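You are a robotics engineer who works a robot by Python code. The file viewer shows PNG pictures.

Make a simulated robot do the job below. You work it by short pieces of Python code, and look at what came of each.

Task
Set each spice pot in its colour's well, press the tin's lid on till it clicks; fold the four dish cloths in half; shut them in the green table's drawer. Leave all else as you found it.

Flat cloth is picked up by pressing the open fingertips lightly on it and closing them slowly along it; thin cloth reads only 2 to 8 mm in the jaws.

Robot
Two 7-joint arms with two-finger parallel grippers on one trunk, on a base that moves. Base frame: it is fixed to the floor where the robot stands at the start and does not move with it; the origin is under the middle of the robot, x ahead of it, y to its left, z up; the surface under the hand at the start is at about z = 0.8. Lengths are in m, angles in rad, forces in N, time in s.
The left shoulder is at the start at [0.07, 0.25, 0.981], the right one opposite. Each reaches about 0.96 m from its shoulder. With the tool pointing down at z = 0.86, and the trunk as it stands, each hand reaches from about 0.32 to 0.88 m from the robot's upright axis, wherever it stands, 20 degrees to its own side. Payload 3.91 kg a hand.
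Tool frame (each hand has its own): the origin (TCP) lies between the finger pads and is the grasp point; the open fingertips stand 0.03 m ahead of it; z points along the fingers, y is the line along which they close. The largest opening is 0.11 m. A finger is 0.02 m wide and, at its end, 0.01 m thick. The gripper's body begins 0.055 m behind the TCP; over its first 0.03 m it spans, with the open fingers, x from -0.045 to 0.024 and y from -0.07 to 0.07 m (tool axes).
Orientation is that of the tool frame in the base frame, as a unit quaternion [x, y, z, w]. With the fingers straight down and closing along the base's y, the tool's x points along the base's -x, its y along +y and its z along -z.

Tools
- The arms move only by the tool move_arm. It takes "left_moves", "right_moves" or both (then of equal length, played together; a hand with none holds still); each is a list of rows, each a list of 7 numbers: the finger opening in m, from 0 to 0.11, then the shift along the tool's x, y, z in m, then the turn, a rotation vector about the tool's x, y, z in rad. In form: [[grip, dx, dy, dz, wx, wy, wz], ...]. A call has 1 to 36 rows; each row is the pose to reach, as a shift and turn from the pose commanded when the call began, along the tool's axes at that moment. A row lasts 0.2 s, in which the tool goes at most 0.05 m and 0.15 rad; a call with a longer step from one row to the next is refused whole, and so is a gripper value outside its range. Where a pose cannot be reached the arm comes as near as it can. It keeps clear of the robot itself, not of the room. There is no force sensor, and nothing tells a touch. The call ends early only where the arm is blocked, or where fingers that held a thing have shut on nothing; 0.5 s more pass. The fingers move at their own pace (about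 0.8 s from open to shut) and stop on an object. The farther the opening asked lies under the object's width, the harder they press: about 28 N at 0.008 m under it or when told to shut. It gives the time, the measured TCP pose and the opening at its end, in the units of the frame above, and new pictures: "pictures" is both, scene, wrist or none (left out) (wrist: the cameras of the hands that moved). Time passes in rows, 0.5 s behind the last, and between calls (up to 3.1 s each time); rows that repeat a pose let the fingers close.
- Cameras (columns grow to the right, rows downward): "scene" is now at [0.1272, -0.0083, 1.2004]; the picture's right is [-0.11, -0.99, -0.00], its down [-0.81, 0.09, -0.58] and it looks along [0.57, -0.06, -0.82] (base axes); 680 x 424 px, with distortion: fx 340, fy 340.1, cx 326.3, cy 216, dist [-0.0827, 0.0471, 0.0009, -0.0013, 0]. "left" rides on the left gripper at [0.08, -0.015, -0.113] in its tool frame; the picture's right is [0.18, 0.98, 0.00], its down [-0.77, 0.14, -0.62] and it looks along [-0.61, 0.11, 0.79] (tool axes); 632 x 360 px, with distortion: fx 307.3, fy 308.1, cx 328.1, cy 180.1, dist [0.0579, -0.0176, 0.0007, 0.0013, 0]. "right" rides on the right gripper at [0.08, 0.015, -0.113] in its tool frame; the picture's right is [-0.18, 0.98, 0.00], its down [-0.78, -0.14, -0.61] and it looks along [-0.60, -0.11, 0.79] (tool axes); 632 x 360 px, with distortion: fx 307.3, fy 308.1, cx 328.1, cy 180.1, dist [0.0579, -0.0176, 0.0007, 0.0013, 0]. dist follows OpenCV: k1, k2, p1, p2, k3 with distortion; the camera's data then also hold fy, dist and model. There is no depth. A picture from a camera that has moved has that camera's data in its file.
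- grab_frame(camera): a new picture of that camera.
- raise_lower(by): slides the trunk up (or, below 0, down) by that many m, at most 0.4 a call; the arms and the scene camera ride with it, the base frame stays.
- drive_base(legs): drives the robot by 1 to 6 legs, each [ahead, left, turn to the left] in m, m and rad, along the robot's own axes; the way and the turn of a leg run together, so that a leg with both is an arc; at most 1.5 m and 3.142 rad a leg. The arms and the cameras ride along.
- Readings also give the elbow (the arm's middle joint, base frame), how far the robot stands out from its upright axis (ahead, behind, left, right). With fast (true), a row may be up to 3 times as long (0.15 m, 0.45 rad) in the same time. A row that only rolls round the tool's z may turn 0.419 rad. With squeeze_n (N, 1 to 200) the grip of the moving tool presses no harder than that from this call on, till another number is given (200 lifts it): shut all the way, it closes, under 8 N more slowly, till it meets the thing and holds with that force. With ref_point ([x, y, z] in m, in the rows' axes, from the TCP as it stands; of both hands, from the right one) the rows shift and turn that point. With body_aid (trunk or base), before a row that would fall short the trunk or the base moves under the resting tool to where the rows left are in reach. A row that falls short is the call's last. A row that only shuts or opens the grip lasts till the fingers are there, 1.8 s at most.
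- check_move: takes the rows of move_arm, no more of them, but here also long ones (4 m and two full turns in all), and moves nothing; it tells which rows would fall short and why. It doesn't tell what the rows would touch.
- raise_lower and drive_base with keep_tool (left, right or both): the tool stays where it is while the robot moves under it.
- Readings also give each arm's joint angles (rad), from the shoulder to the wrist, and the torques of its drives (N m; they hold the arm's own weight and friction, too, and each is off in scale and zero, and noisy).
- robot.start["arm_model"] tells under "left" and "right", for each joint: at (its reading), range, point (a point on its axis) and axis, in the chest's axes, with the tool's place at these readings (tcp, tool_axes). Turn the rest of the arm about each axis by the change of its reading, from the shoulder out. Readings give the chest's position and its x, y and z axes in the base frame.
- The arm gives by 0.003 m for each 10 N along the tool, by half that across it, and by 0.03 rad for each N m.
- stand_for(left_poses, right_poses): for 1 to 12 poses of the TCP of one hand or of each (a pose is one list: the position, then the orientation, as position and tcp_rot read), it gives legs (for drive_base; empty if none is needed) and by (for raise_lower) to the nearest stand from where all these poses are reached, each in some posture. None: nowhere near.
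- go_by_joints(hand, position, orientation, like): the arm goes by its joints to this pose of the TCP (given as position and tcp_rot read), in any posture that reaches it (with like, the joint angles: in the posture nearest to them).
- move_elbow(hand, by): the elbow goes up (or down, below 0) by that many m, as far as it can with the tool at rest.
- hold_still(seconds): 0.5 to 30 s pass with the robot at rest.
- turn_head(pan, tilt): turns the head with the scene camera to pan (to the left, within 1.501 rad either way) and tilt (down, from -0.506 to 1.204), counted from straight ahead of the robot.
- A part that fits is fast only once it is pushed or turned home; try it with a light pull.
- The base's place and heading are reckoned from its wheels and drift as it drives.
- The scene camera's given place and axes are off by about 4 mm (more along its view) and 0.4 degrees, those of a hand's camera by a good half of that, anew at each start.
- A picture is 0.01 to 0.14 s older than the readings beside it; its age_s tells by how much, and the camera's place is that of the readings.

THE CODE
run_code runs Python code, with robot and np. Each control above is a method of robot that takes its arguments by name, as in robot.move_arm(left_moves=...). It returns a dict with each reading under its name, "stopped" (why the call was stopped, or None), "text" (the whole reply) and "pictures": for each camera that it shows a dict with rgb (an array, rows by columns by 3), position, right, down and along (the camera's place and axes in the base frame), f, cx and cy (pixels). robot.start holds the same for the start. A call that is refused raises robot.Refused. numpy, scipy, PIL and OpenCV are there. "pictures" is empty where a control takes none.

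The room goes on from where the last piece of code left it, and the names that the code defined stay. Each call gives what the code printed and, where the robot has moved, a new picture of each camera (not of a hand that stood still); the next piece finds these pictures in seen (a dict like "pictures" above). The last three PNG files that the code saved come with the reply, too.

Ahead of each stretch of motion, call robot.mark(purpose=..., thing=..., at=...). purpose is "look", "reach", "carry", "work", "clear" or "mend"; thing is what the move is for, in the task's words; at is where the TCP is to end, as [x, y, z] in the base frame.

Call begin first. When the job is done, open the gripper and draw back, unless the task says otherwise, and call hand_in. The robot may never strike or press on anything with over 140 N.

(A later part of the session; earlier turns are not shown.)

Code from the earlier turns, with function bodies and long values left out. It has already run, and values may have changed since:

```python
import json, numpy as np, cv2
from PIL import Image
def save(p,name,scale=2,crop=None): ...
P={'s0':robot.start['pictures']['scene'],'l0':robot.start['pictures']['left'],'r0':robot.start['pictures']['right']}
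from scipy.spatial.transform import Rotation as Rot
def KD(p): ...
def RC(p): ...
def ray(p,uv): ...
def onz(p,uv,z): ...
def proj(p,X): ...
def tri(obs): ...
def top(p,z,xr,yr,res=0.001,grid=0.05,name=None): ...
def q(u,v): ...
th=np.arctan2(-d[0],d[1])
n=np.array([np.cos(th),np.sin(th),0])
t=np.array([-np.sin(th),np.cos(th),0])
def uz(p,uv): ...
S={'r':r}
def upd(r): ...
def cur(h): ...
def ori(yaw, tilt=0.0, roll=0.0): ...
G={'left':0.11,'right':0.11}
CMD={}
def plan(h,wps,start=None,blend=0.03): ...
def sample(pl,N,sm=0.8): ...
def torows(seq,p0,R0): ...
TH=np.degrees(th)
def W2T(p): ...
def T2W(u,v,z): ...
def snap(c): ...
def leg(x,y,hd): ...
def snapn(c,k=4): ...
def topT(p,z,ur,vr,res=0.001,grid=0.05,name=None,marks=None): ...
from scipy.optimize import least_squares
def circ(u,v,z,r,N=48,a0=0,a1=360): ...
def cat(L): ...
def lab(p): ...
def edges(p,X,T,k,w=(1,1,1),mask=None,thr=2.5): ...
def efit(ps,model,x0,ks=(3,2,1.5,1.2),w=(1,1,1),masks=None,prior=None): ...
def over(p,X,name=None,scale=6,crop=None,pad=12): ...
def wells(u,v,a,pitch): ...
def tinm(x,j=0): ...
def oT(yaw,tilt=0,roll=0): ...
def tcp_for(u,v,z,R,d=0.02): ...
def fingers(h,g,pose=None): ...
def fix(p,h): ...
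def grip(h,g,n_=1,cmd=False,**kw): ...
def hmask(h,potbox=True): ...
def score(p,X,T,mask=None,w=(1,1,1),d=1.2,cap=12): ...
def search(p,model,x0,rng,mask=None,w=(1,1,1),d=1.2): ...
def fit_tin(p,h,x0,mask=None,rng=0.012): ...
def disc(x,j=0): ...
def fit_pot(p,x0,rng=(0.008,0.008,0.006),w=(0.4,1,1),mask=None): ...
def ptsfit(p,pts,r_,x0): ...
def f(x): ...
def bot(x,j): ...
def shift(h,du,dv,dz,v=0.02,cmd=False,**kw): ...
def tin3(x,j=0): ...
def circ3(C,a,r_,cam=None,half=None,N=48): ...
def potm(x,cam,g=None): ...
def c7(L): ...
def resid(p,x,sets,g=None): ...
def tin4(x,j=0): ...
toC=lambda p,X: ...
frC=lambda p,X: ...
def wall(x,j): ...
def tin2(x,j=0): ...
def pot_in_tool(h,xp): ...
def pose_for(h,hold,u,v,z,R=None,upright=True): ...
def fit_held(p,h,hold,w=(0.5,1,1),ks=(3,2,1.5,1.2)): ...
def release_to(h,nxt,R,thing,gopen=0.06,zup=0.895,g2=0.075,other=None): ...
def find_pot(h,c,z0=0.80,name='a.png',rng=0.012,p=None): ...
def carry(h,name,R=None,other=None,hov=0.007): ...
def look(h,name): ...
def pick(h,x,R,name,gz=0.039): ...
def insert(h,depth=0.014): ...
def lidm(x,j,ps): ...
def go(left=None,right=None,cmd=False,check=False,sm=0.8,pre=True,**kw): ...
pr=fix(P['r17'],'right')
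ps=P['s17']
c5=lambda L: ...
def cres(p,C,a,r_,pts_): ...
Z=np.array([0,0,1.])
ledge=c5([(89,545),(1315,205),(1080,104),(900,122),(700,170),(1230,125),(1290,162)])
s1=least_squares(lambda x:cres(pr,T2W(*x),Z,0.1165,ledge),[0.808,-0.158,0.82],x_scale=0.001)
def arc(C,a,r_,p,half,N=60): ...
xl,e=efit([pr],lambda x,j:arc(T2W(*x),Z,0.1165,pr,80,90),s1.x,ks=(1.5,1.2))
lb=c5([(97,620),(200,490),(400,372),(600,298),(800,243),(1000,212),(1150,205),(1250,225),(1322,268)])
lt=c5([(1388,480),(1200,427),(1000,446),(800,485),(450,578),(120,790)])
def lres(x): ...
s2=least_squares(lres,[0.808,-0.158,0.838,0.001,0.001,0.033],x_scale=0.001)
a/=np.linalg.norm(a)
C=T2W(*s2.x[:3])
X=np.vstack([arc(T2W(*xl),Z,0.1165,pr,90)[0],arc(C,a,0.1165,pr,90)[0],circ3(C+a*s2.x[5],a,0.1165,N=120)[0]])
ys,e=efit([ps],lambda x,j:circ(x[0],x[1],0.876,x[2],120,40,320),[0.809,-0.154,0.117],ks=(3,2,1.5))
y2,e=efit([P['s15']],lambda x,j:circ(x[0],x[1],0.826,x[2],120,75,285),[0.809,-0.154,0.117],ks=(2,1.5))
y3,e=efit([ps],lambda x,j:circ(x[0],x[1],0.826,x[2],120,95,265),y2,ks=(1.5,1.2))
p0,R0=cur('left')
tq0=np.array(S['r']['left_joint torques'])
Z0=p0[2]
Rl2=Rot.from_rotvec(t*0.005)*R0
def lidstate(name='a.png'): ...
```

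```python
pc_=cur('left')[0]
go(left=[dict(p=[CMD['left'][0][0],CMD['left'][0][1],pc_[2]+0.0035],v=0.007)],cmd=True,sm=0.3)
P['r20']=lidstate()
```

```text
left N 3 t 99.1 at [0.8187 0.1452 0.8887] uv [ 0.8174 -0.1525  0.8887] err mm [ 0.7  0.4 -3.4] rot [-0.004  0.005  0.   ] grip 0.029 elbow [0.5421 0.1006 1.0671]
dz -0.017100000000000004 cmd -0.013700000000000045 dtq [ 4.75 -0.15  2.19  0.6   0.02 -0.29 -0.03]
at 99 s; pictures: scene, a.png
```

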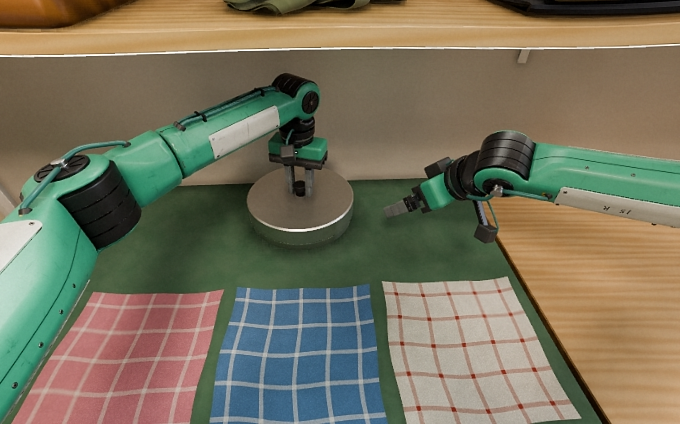

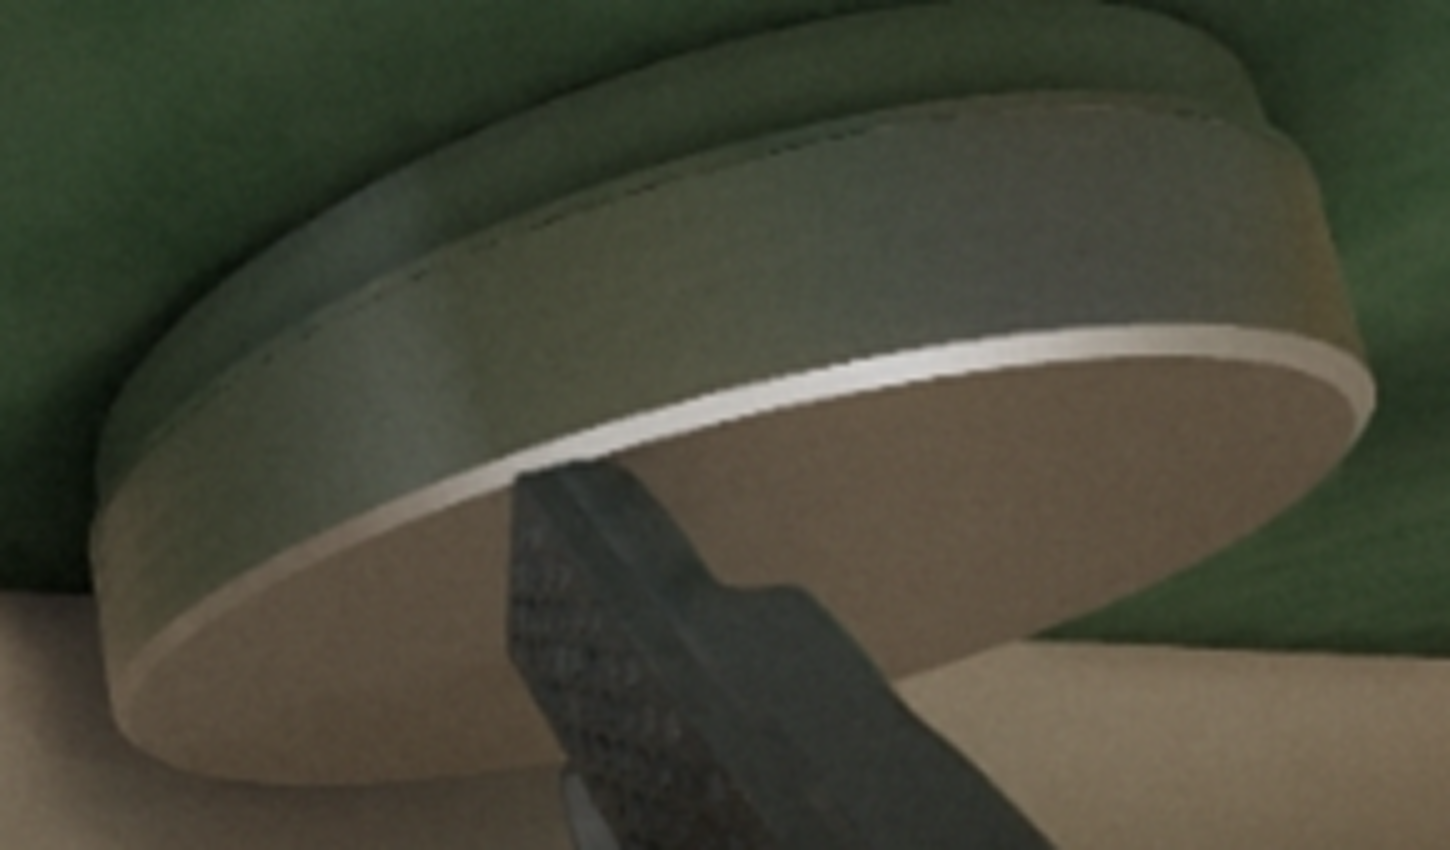

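```python
print('corner',W2T(onz(P['s1'],[q(192,492),q(0,615),q(255,520)],0.0)))
# drawer from the first pictures
print('handle post',tri([(P['s0'],q(1018,544)),(P['r4'],(509,27))]))
for u_ in (0.34,0.35,0.36):
    o=[]
    for uv in [q(851,618),q(1018,544),q(553,742),q(578,772),q(1203,488),q(1230,443)]:
        d=ray(P['s0'],uv);c_=P['s0']['position'];o.append(W2T(c_+d*(u_-c_@n)/(d@n)))
    print(u_,np.round(np.array(o)[:,1:],3).tolist())
p0,R0=cur('left')
robot.mark(purpose='clear',thing="tin's lid",at=list(T2W(0.60,0.0,0.93)))
go(left=[dict(p=p0,n=1)],cmd=True)
grip('left',0.05)
RX=oT(-90,0)
ub,vb=0.071,-0.176
go(left=[dict(p=[p0[0],p0[1],0.925],v=0.025),dict(p=T2W(ub+0.53,vb+0.21,0.925),R=RX,g=0.04,w=0.14)],
   right=[dict(p=T2W(ub+0.53,vb-0.21,0.925),R=RX,g=0.04,w=0.14)])
```

```text
corner [[0.9312 1.9047 0.    ]
 [0.5154 1.9223 0.    ]
 [0.9163 1.6834 0.    ]]
handle post (array([ 0.4367, -0.1822,  0.7273]), [array([2., 3.]), array([1.5, 6.6])])
0.34 [[-0.189, 0.75], [-0.312, 0.75], [-0.003, 0.758], [-0.005, 0.708], [-0.492, 0.708], [-0.493, 0.758]]
0.35 [[-0.195, 0.73], [-0.324, 0.73], [-0.0, 0.738], [-0.003, 0.686], [-0.512, 0.686], [-0.513, 0.739]]
0.36 [[-0.201, 0.71], [-0.335, 0.71], [0.002, 0.718], [-0.001, 0.664], [-0.531, 0.664], [-0.533, 0.719]]
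left N 1 t 99.5 at [0.8187 0.1452 0.8887] uv [ 0.8174 -0.1525  0.8887] err mm [0. 0. 0.] rot [-0.004  0.005  0.   ] grip 0.029 elbow [0.5421 0.1006 1.0671]
left grip 0.05 t 100.3
left N 16 t 104.6 at [0.55   0.2431 0.9238] uv [0.6004 0.0338 0.9238] err mm [-0.5 -0.4 -1.2] rot [ 0.001 -0.006  0.003] grip 0.0409 elbow [0.4218 0.3595 1.074 ]
right N 16 t 104.6 at [ 0.6975 -0.1475  0.925 ] uv [ 0.6008 -0.3837  0.925 ] err mm [-0.9  2.1  0. ] rot [ 0.     0.    -0.002] grip 0.0399 elbow [ 0.4244 -0.7119  1.108 ]
at 105 s; pictures: scene, right, left
```

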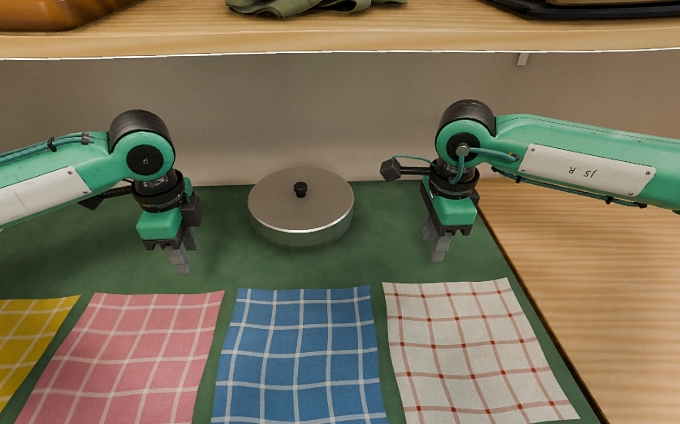

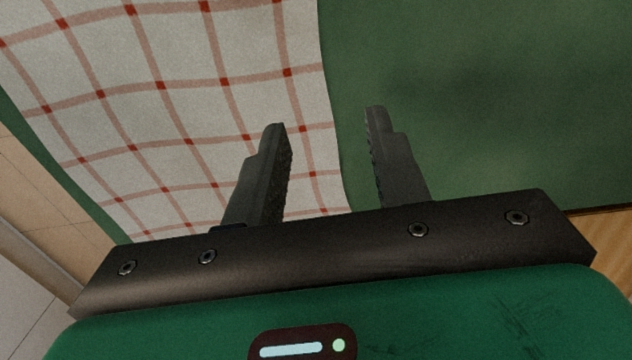

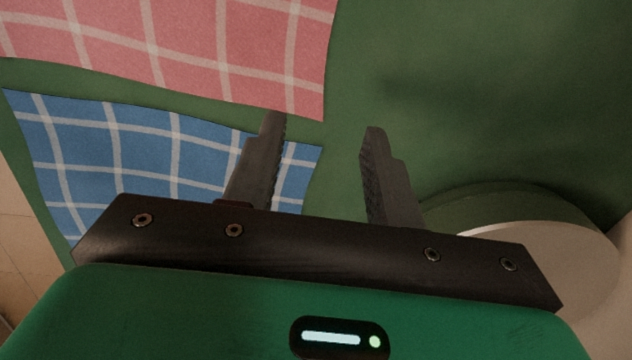

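```python
def drive(u,v,**kw):
    b=T2W(u,v,0);r=upd(robot.drive_base(legs=[leg(b[0],b[1],th)],**kw))
    x,y,hd=r['robot x, y, heading'];print('base',W2T([x,y,0]),np.degrees(hd)-TH,'t',r['t']);return r
robot.mark(purpose='reach',thing='yellow dish cloth',at=list(T2W(0.58,0.55,0.83)))
drive(-0.06,0.31)
upd(robot.turn_head(pan=0.0,tilt=0.85))
P['s21']=snapn('scene',3);P['l21']=snap('left');P['r21']=snap('right')
topT(P['s21'],0.802,(0.25,0.72),(-0.3,0.75),0.0007,0.05,'a.png')
save(P['s21'],'b.png',2.5)
```

```text
base [-0.0539  0.3138  0.    ] 0.17442288399853823 t 107.9
at 109 s; pictures: scene, right, left, a.png, b.png
```

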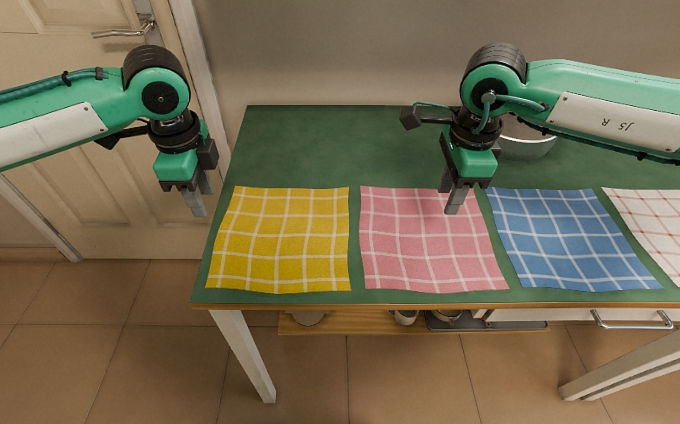

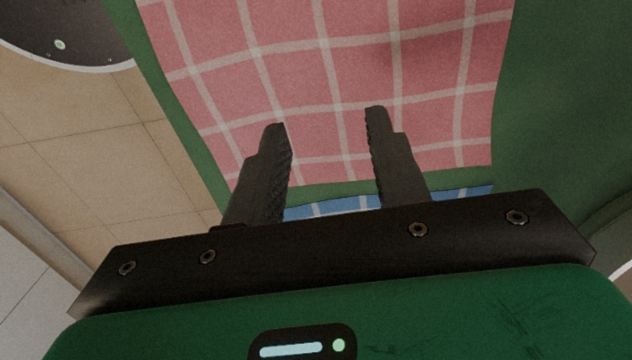

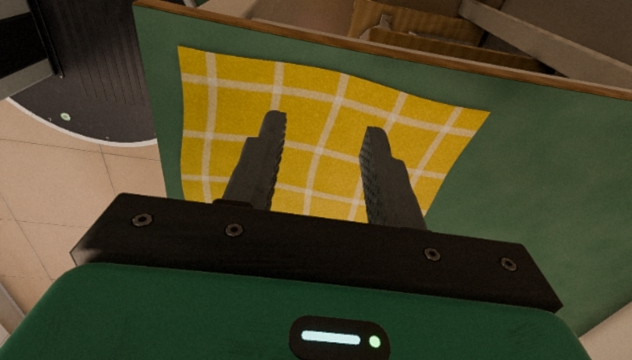

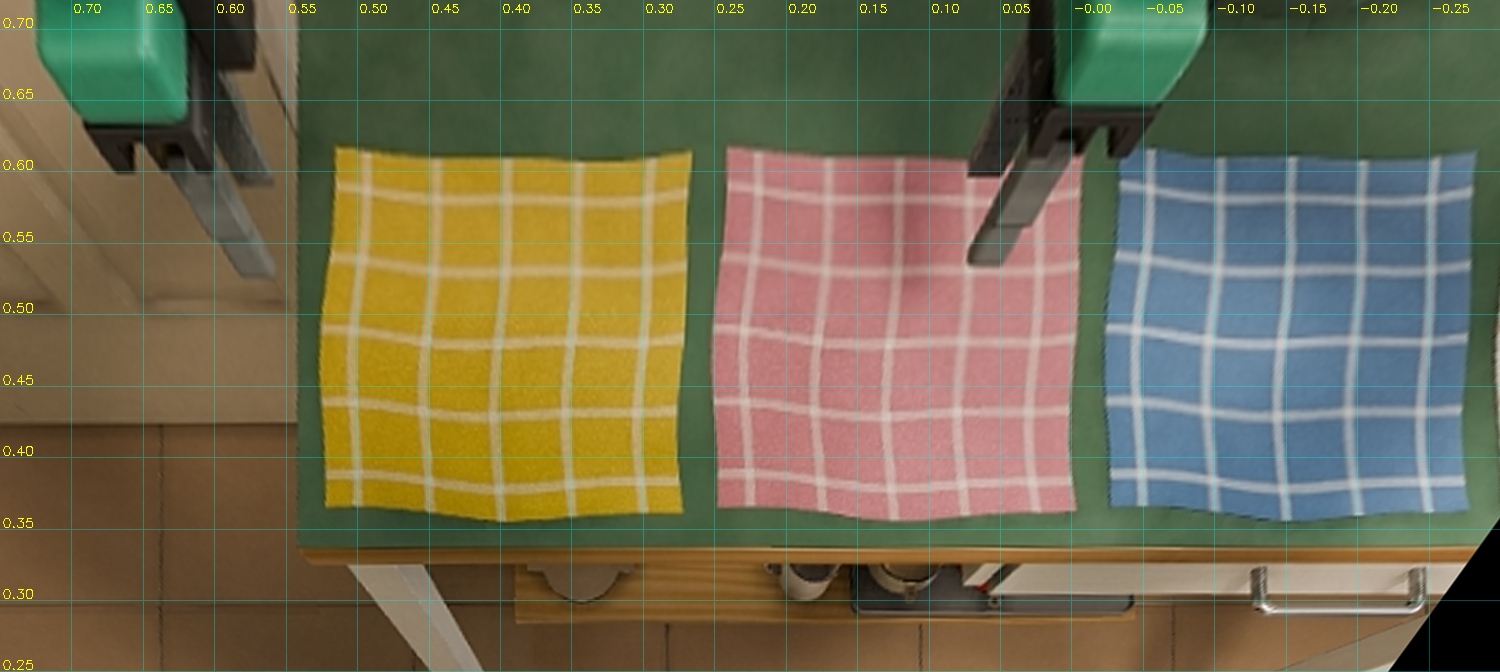

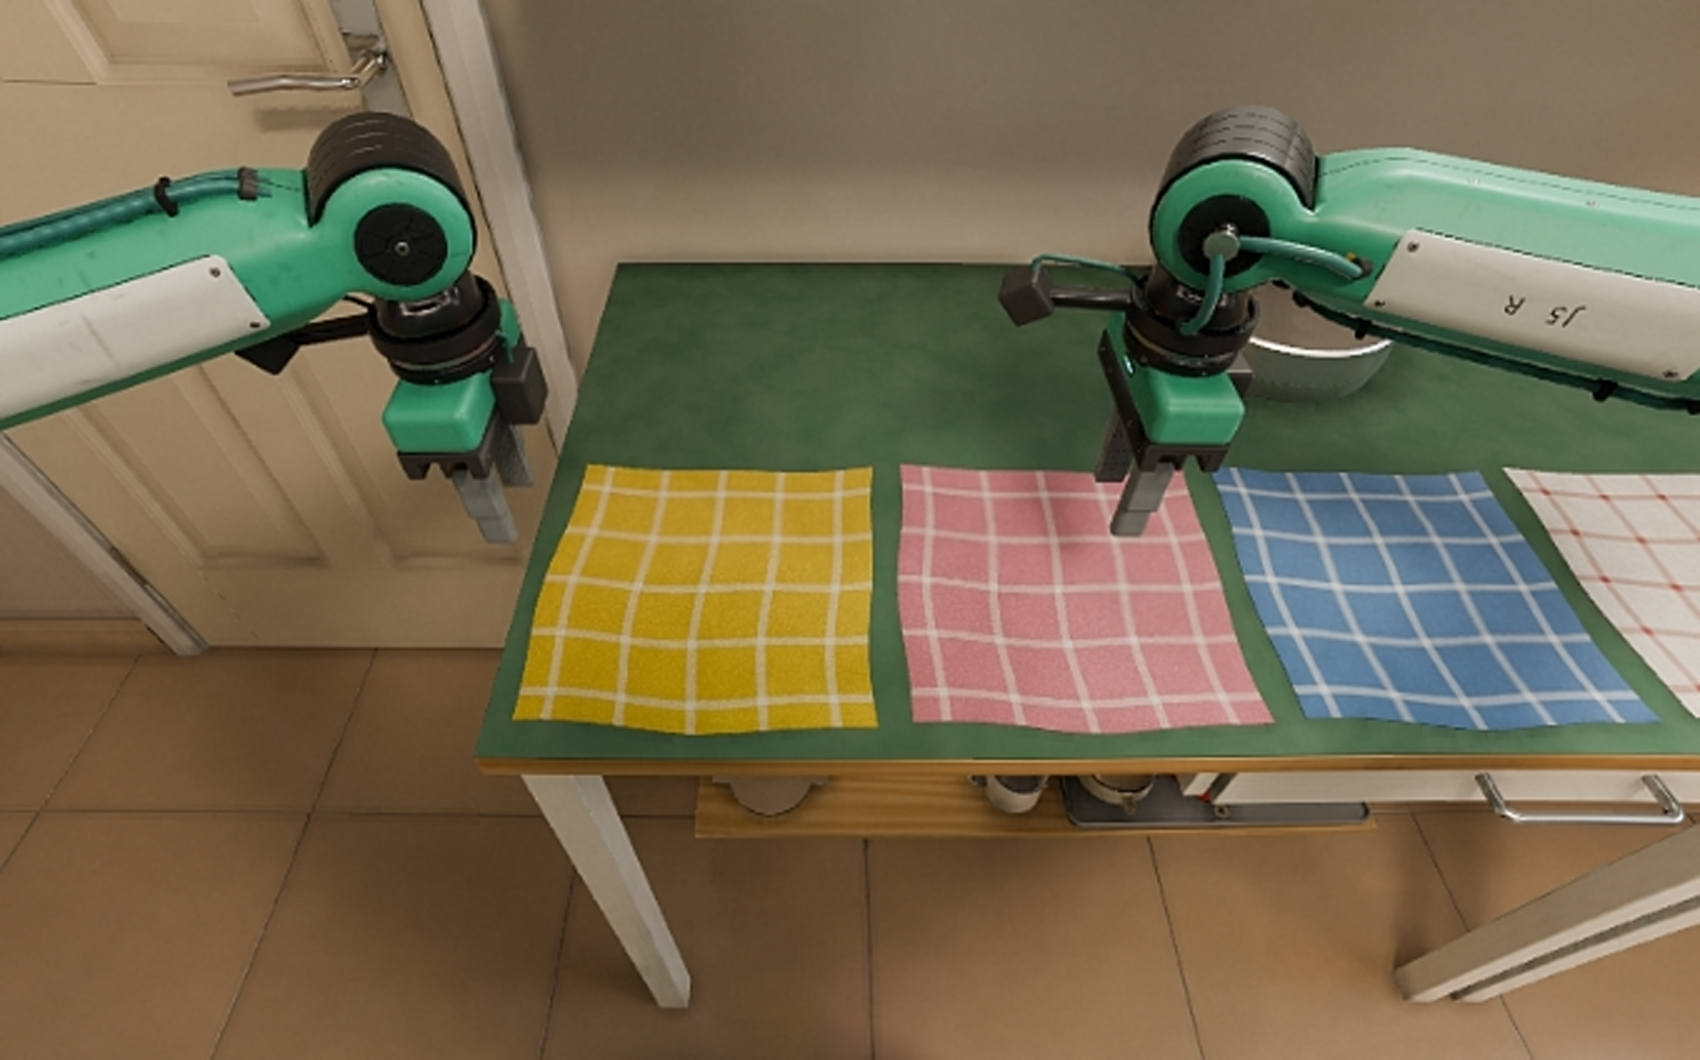

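```python
pl=fix(P['l21'],'left');pr=fix(P['r21'],'right')
print('yellow L',W2T(onz(pl,[(178,45),(490,112)],0.799)))
print('pink R',W2T(onz(pr,[(231,192),(491,165)],0.802)))
def tip(u,v,z,R): return T2W(u,v,z)-R.apply([0,0,0.03])
def tipof(h): p0,R0=cur(h);return W2T(p0+R0.apply([0,0,0.03]))
robot.mark(purpose='reach',thing='yellow dish cloth',at=list(tip(0.588,0.495,0.80,RX)))
go(left=[dict(p=tip(0.588,0.497,0.83,RX),R=RX,g=0.04)],right=[dict(p=tip(0.58,0.286,0.83,RX),R=RX,g=0.04)])
def wtop(zl=0.799,zr=0.802,name='a.png',half=0.07,ctr=None):
    ims=[]
    for h,z in (('left',zl),('right',zr)):
        c=tipof(h) if ctr is None else ctr[h];p=fix(snap(h),h)
        ims.append(topT(p,z,(round(c[0],2)-half,round(c[0],2)+half),(round(c[1],2)-half,round(c[1],2)+half),0.0002,0.01 if half<0.075 else 0.02,marks=[tipof(h)]))
    m=min(i.shape[0] for i in ims);Image.fromarray(np.hstack([i[:m] for i in ims])).save(name)
wtop()
```

```text
yellow L [[0.3676 0.5222 0.799 ]
 [0.6158 0.5141 0.799 ]]
pink R [[ 0.3557  0.006   0.802 ]
 [ 0.6067 -0.0068  0.802 ]]
left N 6 t 111.3 at [0.3747 0.6728 0.8597] uv [0.5877 0.4977 0.8597] err mm [-0.6  0.5 -0.3] rot [-0.001 -0.002  0.003] grip 0.0409 elbow [0.3463 0.7832 1.048 ]
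right N 6 t 111.3 at [0.4412 0.4724 0.8604] uv [0.5793 0.2867 0.8604] err mm [-0.9  0.4  0.4] rot [ 0.001 -0.003 -0.002] grip 0.0399 elbow [ 0.4012 -0.0409  1.0768]
at 111 s; pictures: scene, right, left, a.png
```

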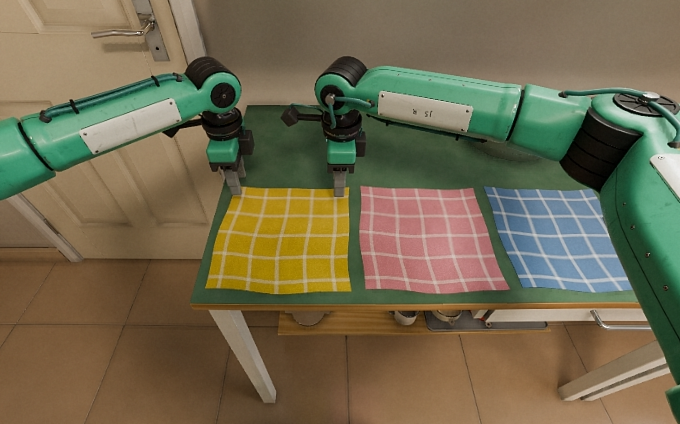

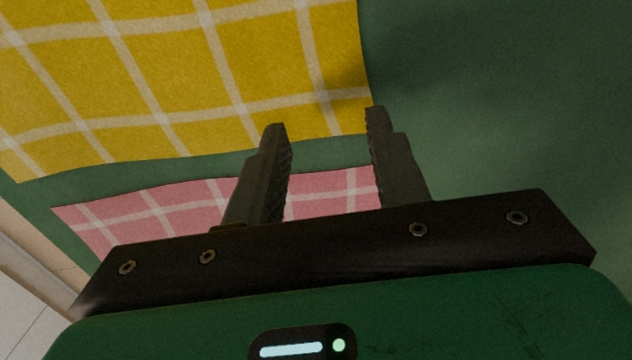

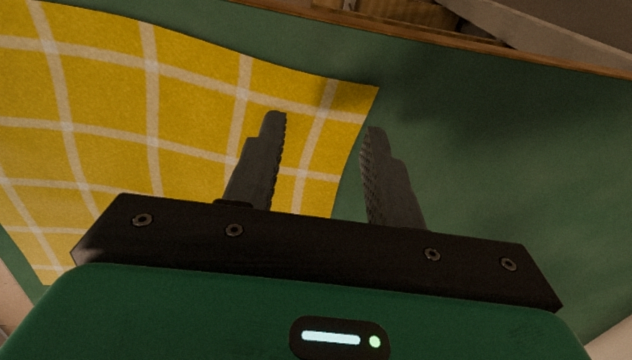

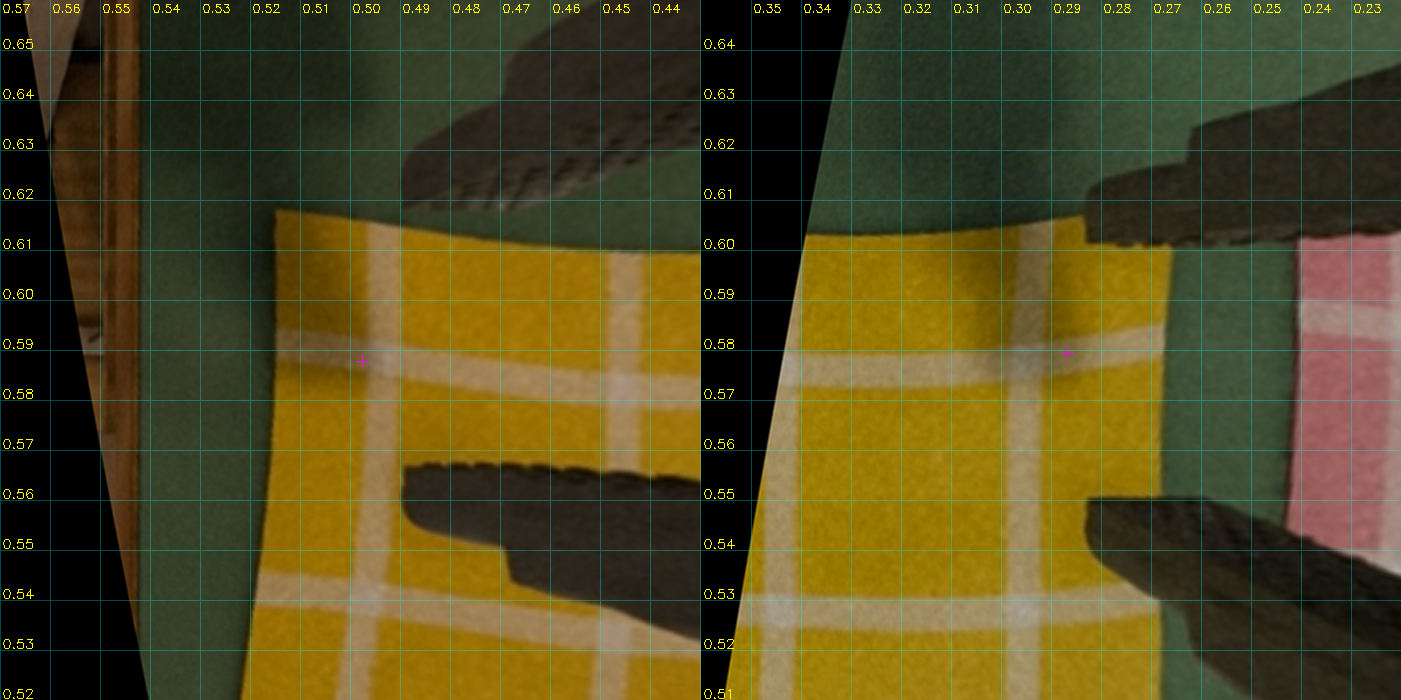

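```python
def tqs(): return {h:np.array(S['r'][h+'_joint torques']) for h in ('left','right')}
def contact(t0):
    for h in ('left','right'): print(h,'tip',tipof(h),'ez mm',round((cur(h)[0][2]-CMD[h][0][2])*1000,1),'dtq',(np.array(S['r'][h+'_joint torques'])-t0[h])[:3])
t0=tqs()
go(left=[dict(p=tip(0.588,0.496,0.808,RX),R=RX,v=0.015),dict(p=tip(0.588,0.496,0.7965,RX),v=0.006)],right=[dict(p=tip(0.58,0.286,0.811,RX),R=RX,v=0.015),dict(p=tip(0.58,0.286,0.7995,RX),v=0.006)],sm=0.3)
contact(t0)
def wz(name='a.png',crop=(220,40,440,220),sc=3.4):
    ims=[cv2.resize(snap(h)['rgb'][crop[1]:crop[3],crop[0]:crop[2]],None,fx=sc,fy=sc,interpolation=cv2.INTER_CUBIC) for h in ('left','right')]
    Image.fromarray(np.hstack(ims)).save(name)
wz()
```

```text
left N 4 t 112.7 at [0.3749 0.6704 0.8286] uv [0.587  0.4954 0.8286] err mm [-0.7 -0.9  2.1] rot [-0.002  0.001 -0.005] grip 0.0374 elbow [0.3461 0.7802 1.033 ]
right N 4 t 112.7 at [0.4418 0.472  0.8294] uv [0.5797 0.2861 0.8294] err mm [-0.3  0.  -0.1] rot [ 0.001 -0.003 -0.002] grip 0.0399 elbow [ 0.4011 -0.0388  1.061 ]
left tip [0.587  0.4953 0.7986] ez mm 2.1 dtq [-3.56  0.63 -2.28]
right tip [0.5798 0.2861 0.7994] ez mm -0.1 dtq [-0.03 -0.75 -0.12]
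at 113 s; pictures: scene, right, left, a.png
```

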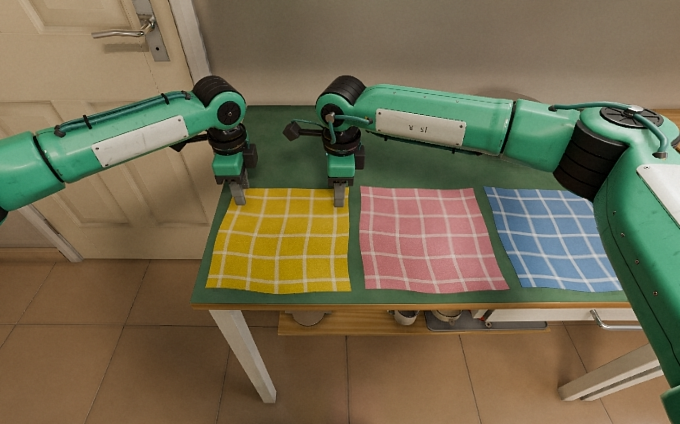

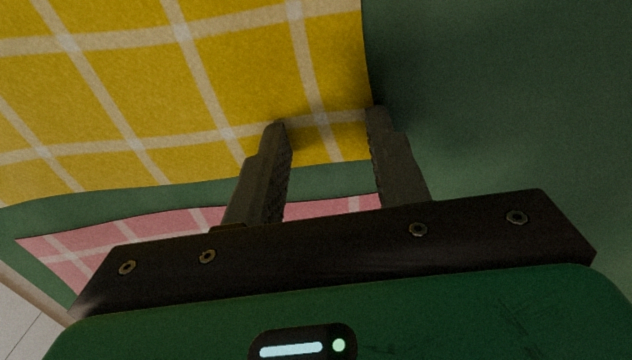

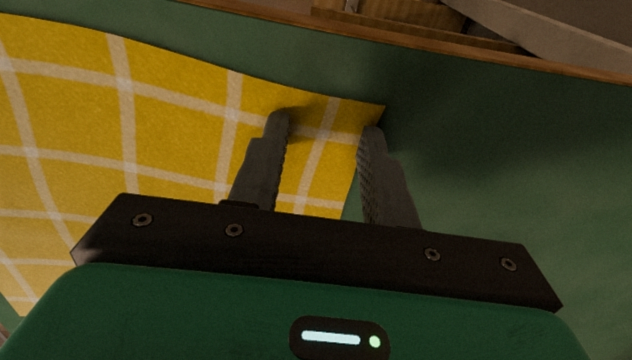

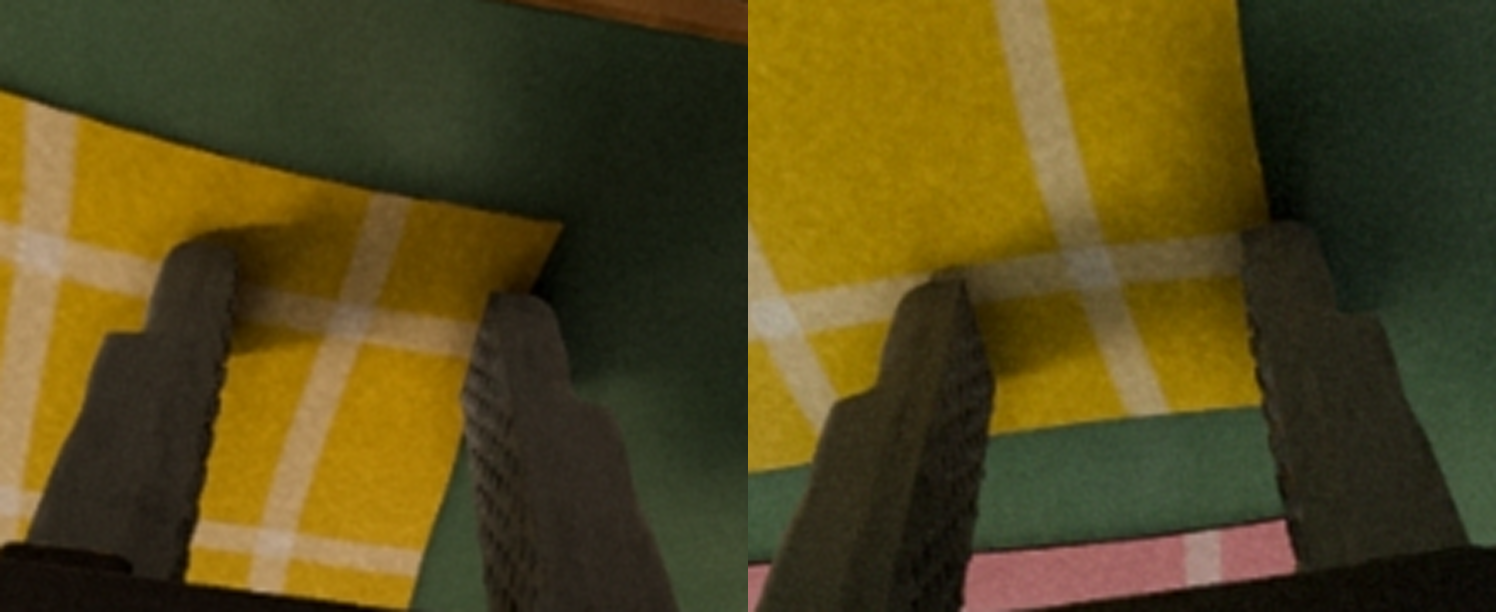

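```python
go(right=[dict(p=CMD['right'][0]-[0,0,0.003],v=0.003)],cmd=True)
contact(t0)
```

```text
right N 1 t 113.4 at [0.4417 0.4719 0.8285] uv [0.5796 0.2861 0.8285] err mm [-0.4 -0.1  2. ] rot [-0.001 -0.002 -0.002] grip 0.0399 elbow [ 0.4011 -0.0387  1.0599]
left tip [0.5878 0.4954 0.7985] ez mm 2.0 dtq [-3.68  1.05 -2.62]
right tip [0.5796 0.286  0.7985] ez mm 2.0 dtq [-2.79 -1.22 -1.1 ]
at 113 s; pictures: scene
```

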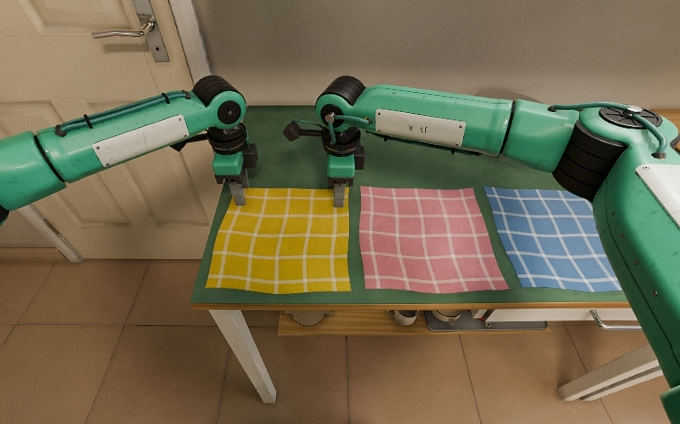

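```python
def pinch(gs=(0.033,0.027,0.021,0.015,0.009,0.0,0.0),hands=('left','right'),**kw):
    r=upd(robot.move_arm(**{h+'_moves':[[g,0,0,0,0,0,0] for g in gs] for h in hands},**kw))
    for h in hands: G[h]=gs[-1]
    print('t',r['t'],[r[h+'_grip_width'] for h in hands]);return r
robot.mark(purpose='work',thing='yellow dish cloth',at=list(cur('left')[0]))
pinch(squeeze_n=200);contact(t0);wz()
save(snap('scene'),'b.png',6,(180,150,400,310))
```

```text
t 116.2 [0.0024, 0.0024]
left tip [0.5877 0.4952 0.7985] ez mm 2.0 dtq [-4.05  1.14 -2.43]
right tip [0.5797 0.2863 0.7984] ez mm 1.9 dtq [-3.56  0.12 -1.46]
at 116 s; pictures: scene, right, left, a.png, b.png
```

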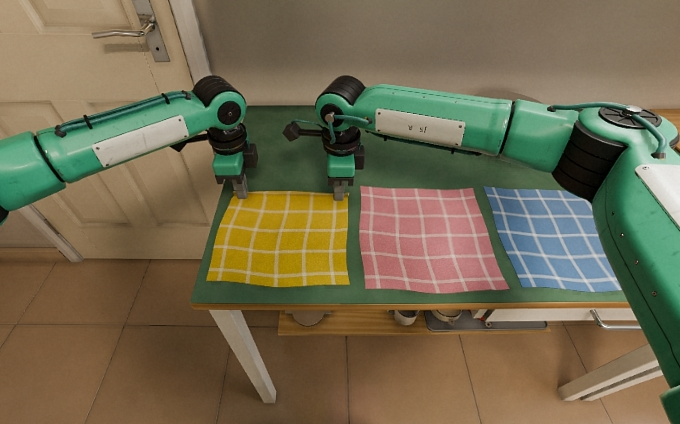

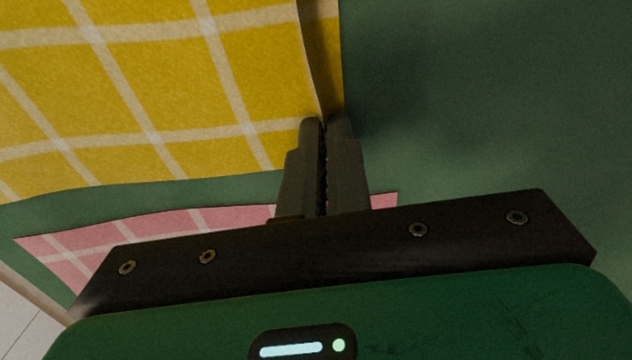

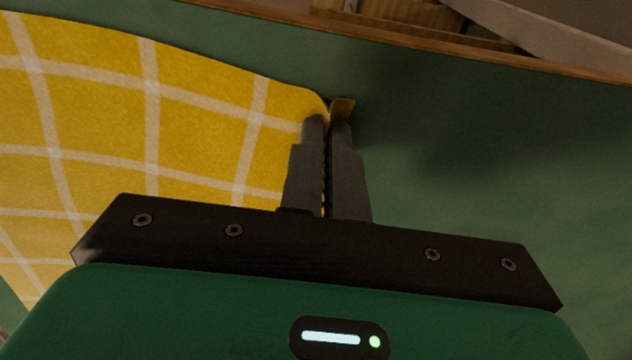

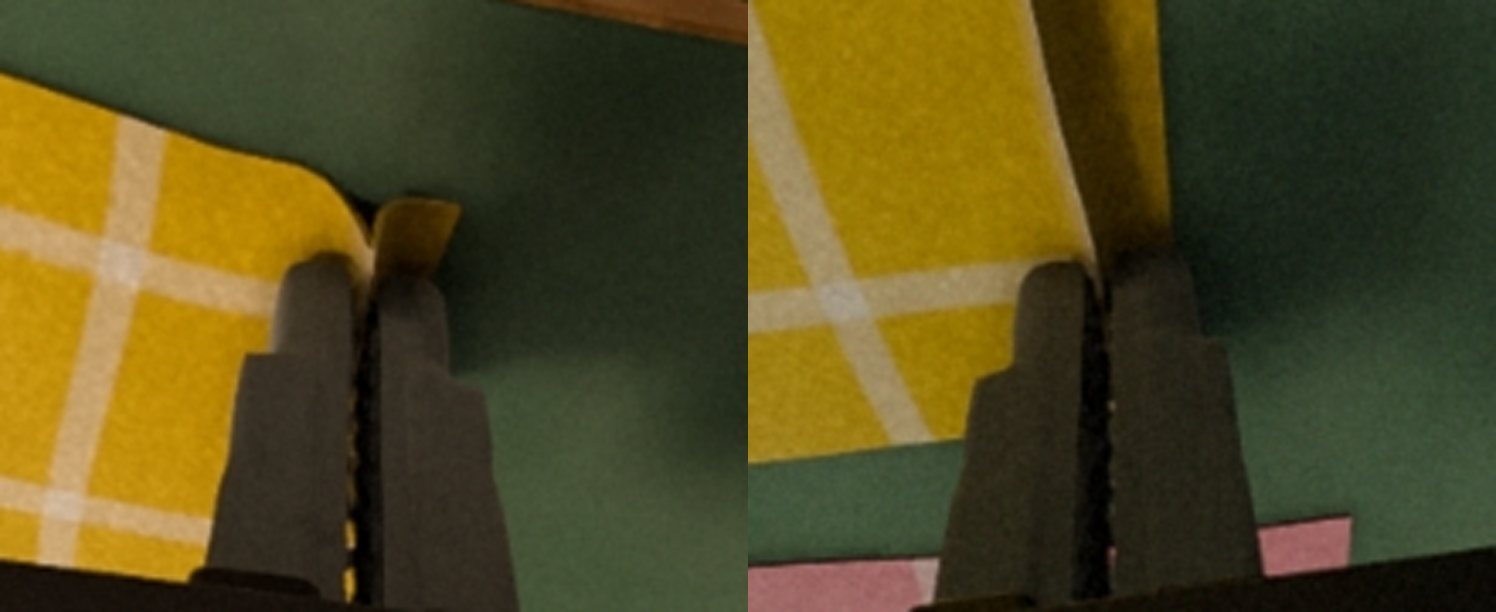

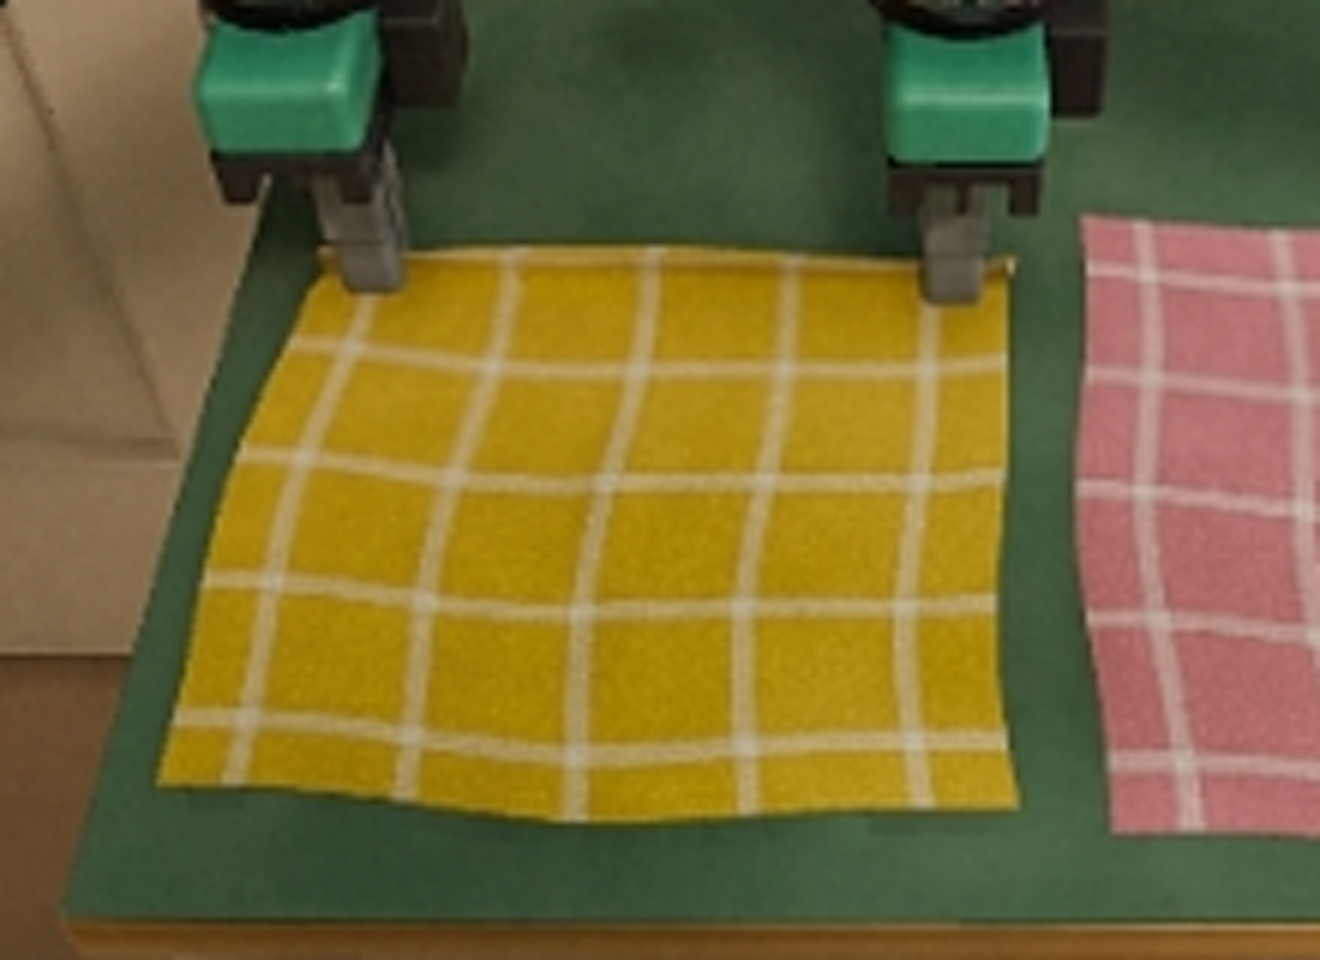

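```python
ps=snap('scene')
print(W2T(onz(ps,np.array([(160,783),(1018,806)])/6+[180-0.42,150-0.42],0.802)))
def fold(ends,roll=45,z_end=0.816,**kw):
    a={}
    for h in ('left','right'):
        s0=tipof(h);e=np.array(ends[h]);w=[]
        for f_,z,rl in ((0.06,0.816,0.05),(0.25,0.85,0.25),(0.5,0.868,0.5),(0.73,0.857,0.75),(0.91,0.833,0.95),(1,z_end,1)):
            R=oT(-90,0,roll*rl);uv=s0[:2]+(e-s0[:2])*f_
            w.append(dict(p=tip(uv[0],uv[1],z,R),R=R,v=0.018,w=0.1))
        a[h]=w
    return go(**a,**kw)
robot.mark(purpose='work',thing='yellow dish cloth',at=list(tip(0.42,0.502,0.816,oT(-90,0,45))))
fold({'left':(0.42,0.502),'right':(0.407,0.292)})
wz(crop=(170,0,480,230),sc=2.5);save(snap('scene'),'b.png',6,(170,150,400,330))
```

```text
[[0.3798 0.5233 0.802 ]
 [0.3738 0.2745 0.802 ]]
left N 14 t 120.2 at [0.1968 0.6106 0.8349] uv [0.3993 0.5021 0.8349] err mm [ 0.4  0.3 -2.3] rot [ 0.003  0.003 -0.001] grip 0.0024 elbow [0.256  0.8705 1.0029]
right N 14 t 120.2 at [0.2585 0.4092 0.8348] uv [0.3861 0.2919 0.8348] err mm [ 0.3  0.  -2.4] rot [ 0.001  0.002 -0.002] grip 0.0024 elbow [ 0.4035 -0.0321  1.0669]
at 120 s; pictures: scene, right, left, a.png, b.png
```

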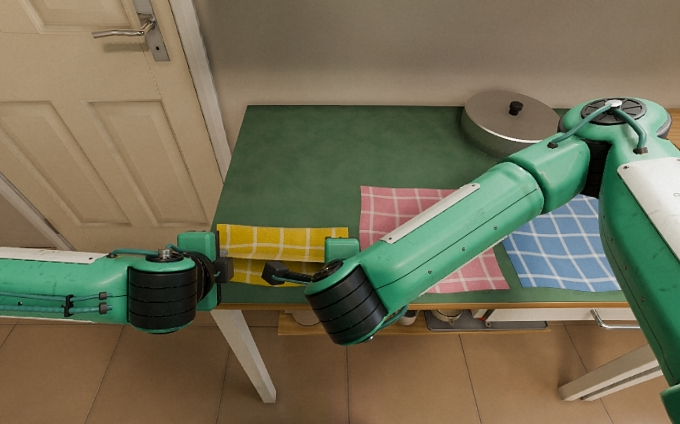

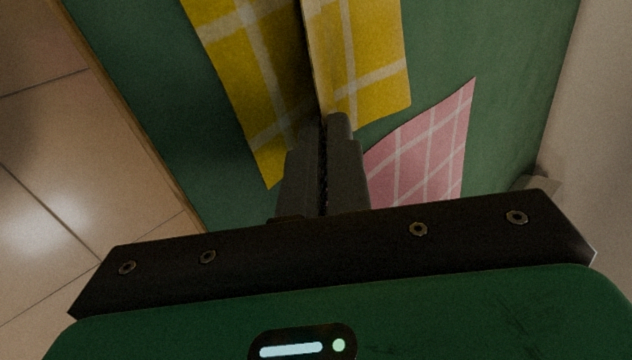

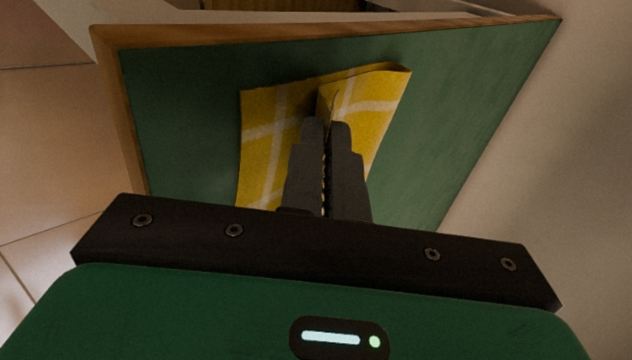

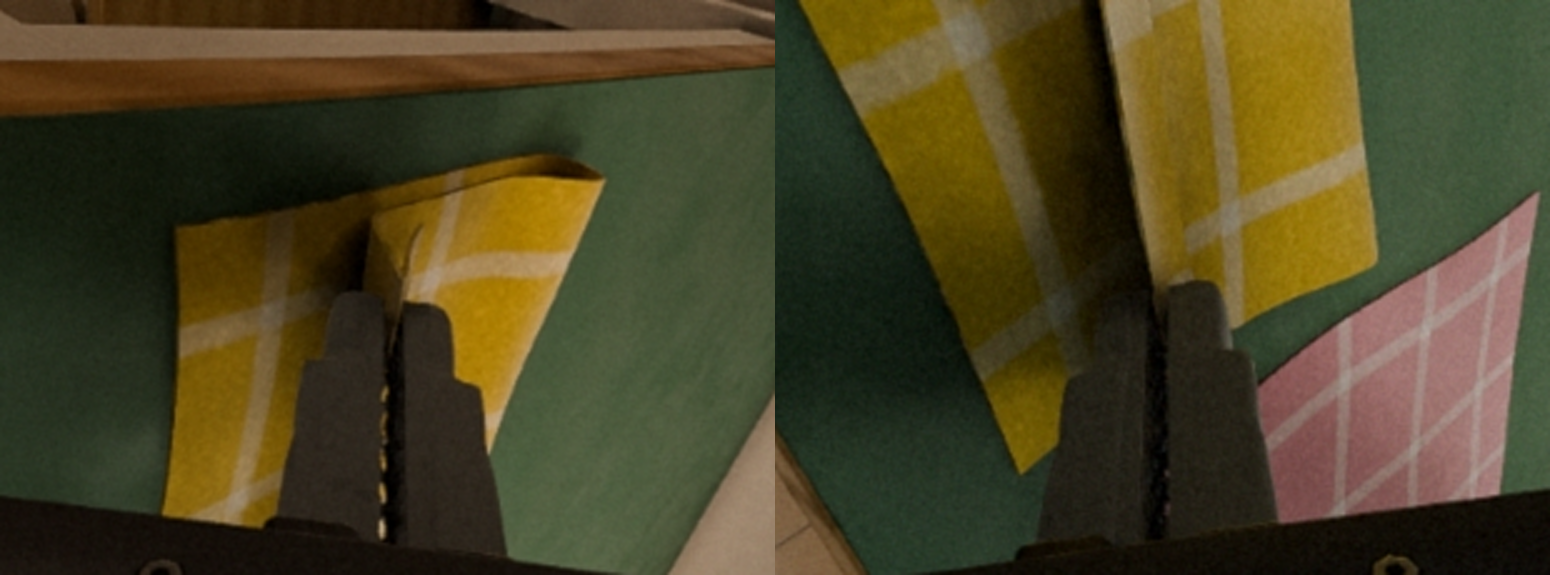

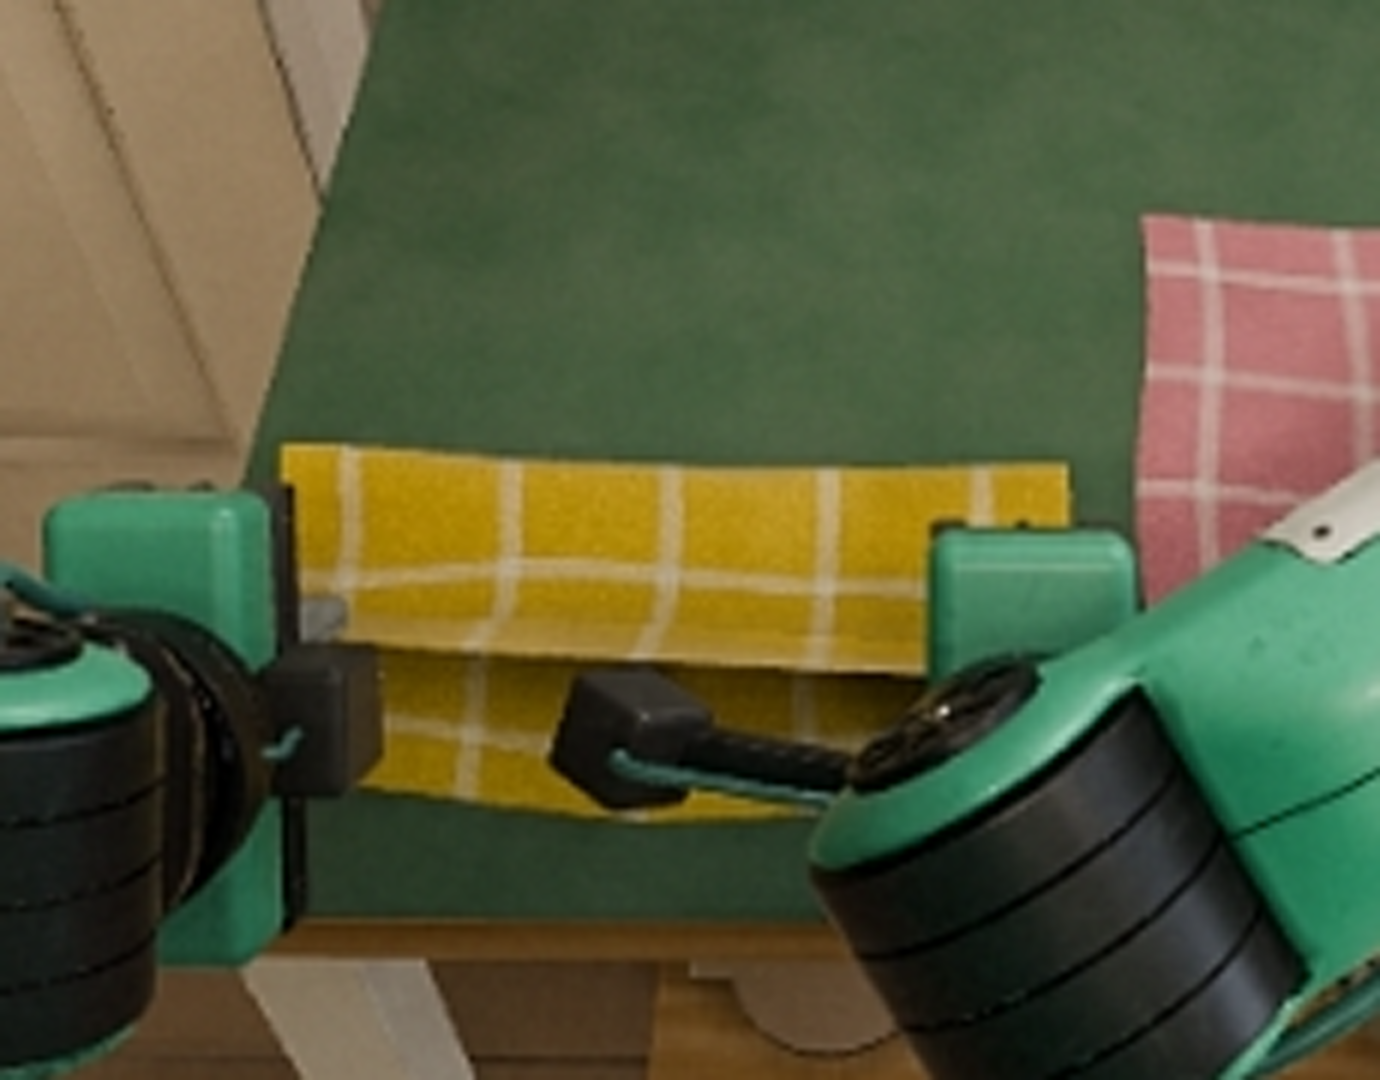

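```python
ps=snap('scene');c6=lambda L,o=(170,150):np.array(L,float)/6+[o[0]-0.42,o[1]-0.42]
print('spine',W2T(onz(ps,c6([(283,443),(670,465),(1066,463)]),0.812)))
print('stripe175',W2T(onz(ps,c6([(345,582),(668,573),(825,583)]),0.805)))
print('near',W2T(onz(ps,c6([(465,800),(640,822)]),0.802)))
print(tipof('left'),tipof('right'))
wtop(0.802,0.803,half=0.10,ctr={'left':(0.44,0.48),'right':(0.44,0.31)})
```

```text
spine [[0.4993 0.5277 0.812 ]
 [0.4905 0.4009 0.812 ]
 [0.4917 0.2744 0.812 ]]
stripe175 [[0.449  0.4991 0.805 ]
 [0.453  0.3989 0.805 ]
 [0.4494 0.35   0.805 ]]
near [[0.3743 0.4507 0.802 ]
 [0.3676 0.3996 0.802 ]]
[0.4204 0.5022 0.8137] [0.4072 0.2919 0.8135]
at 120 s; pictures: none, as the robot has not moved
```

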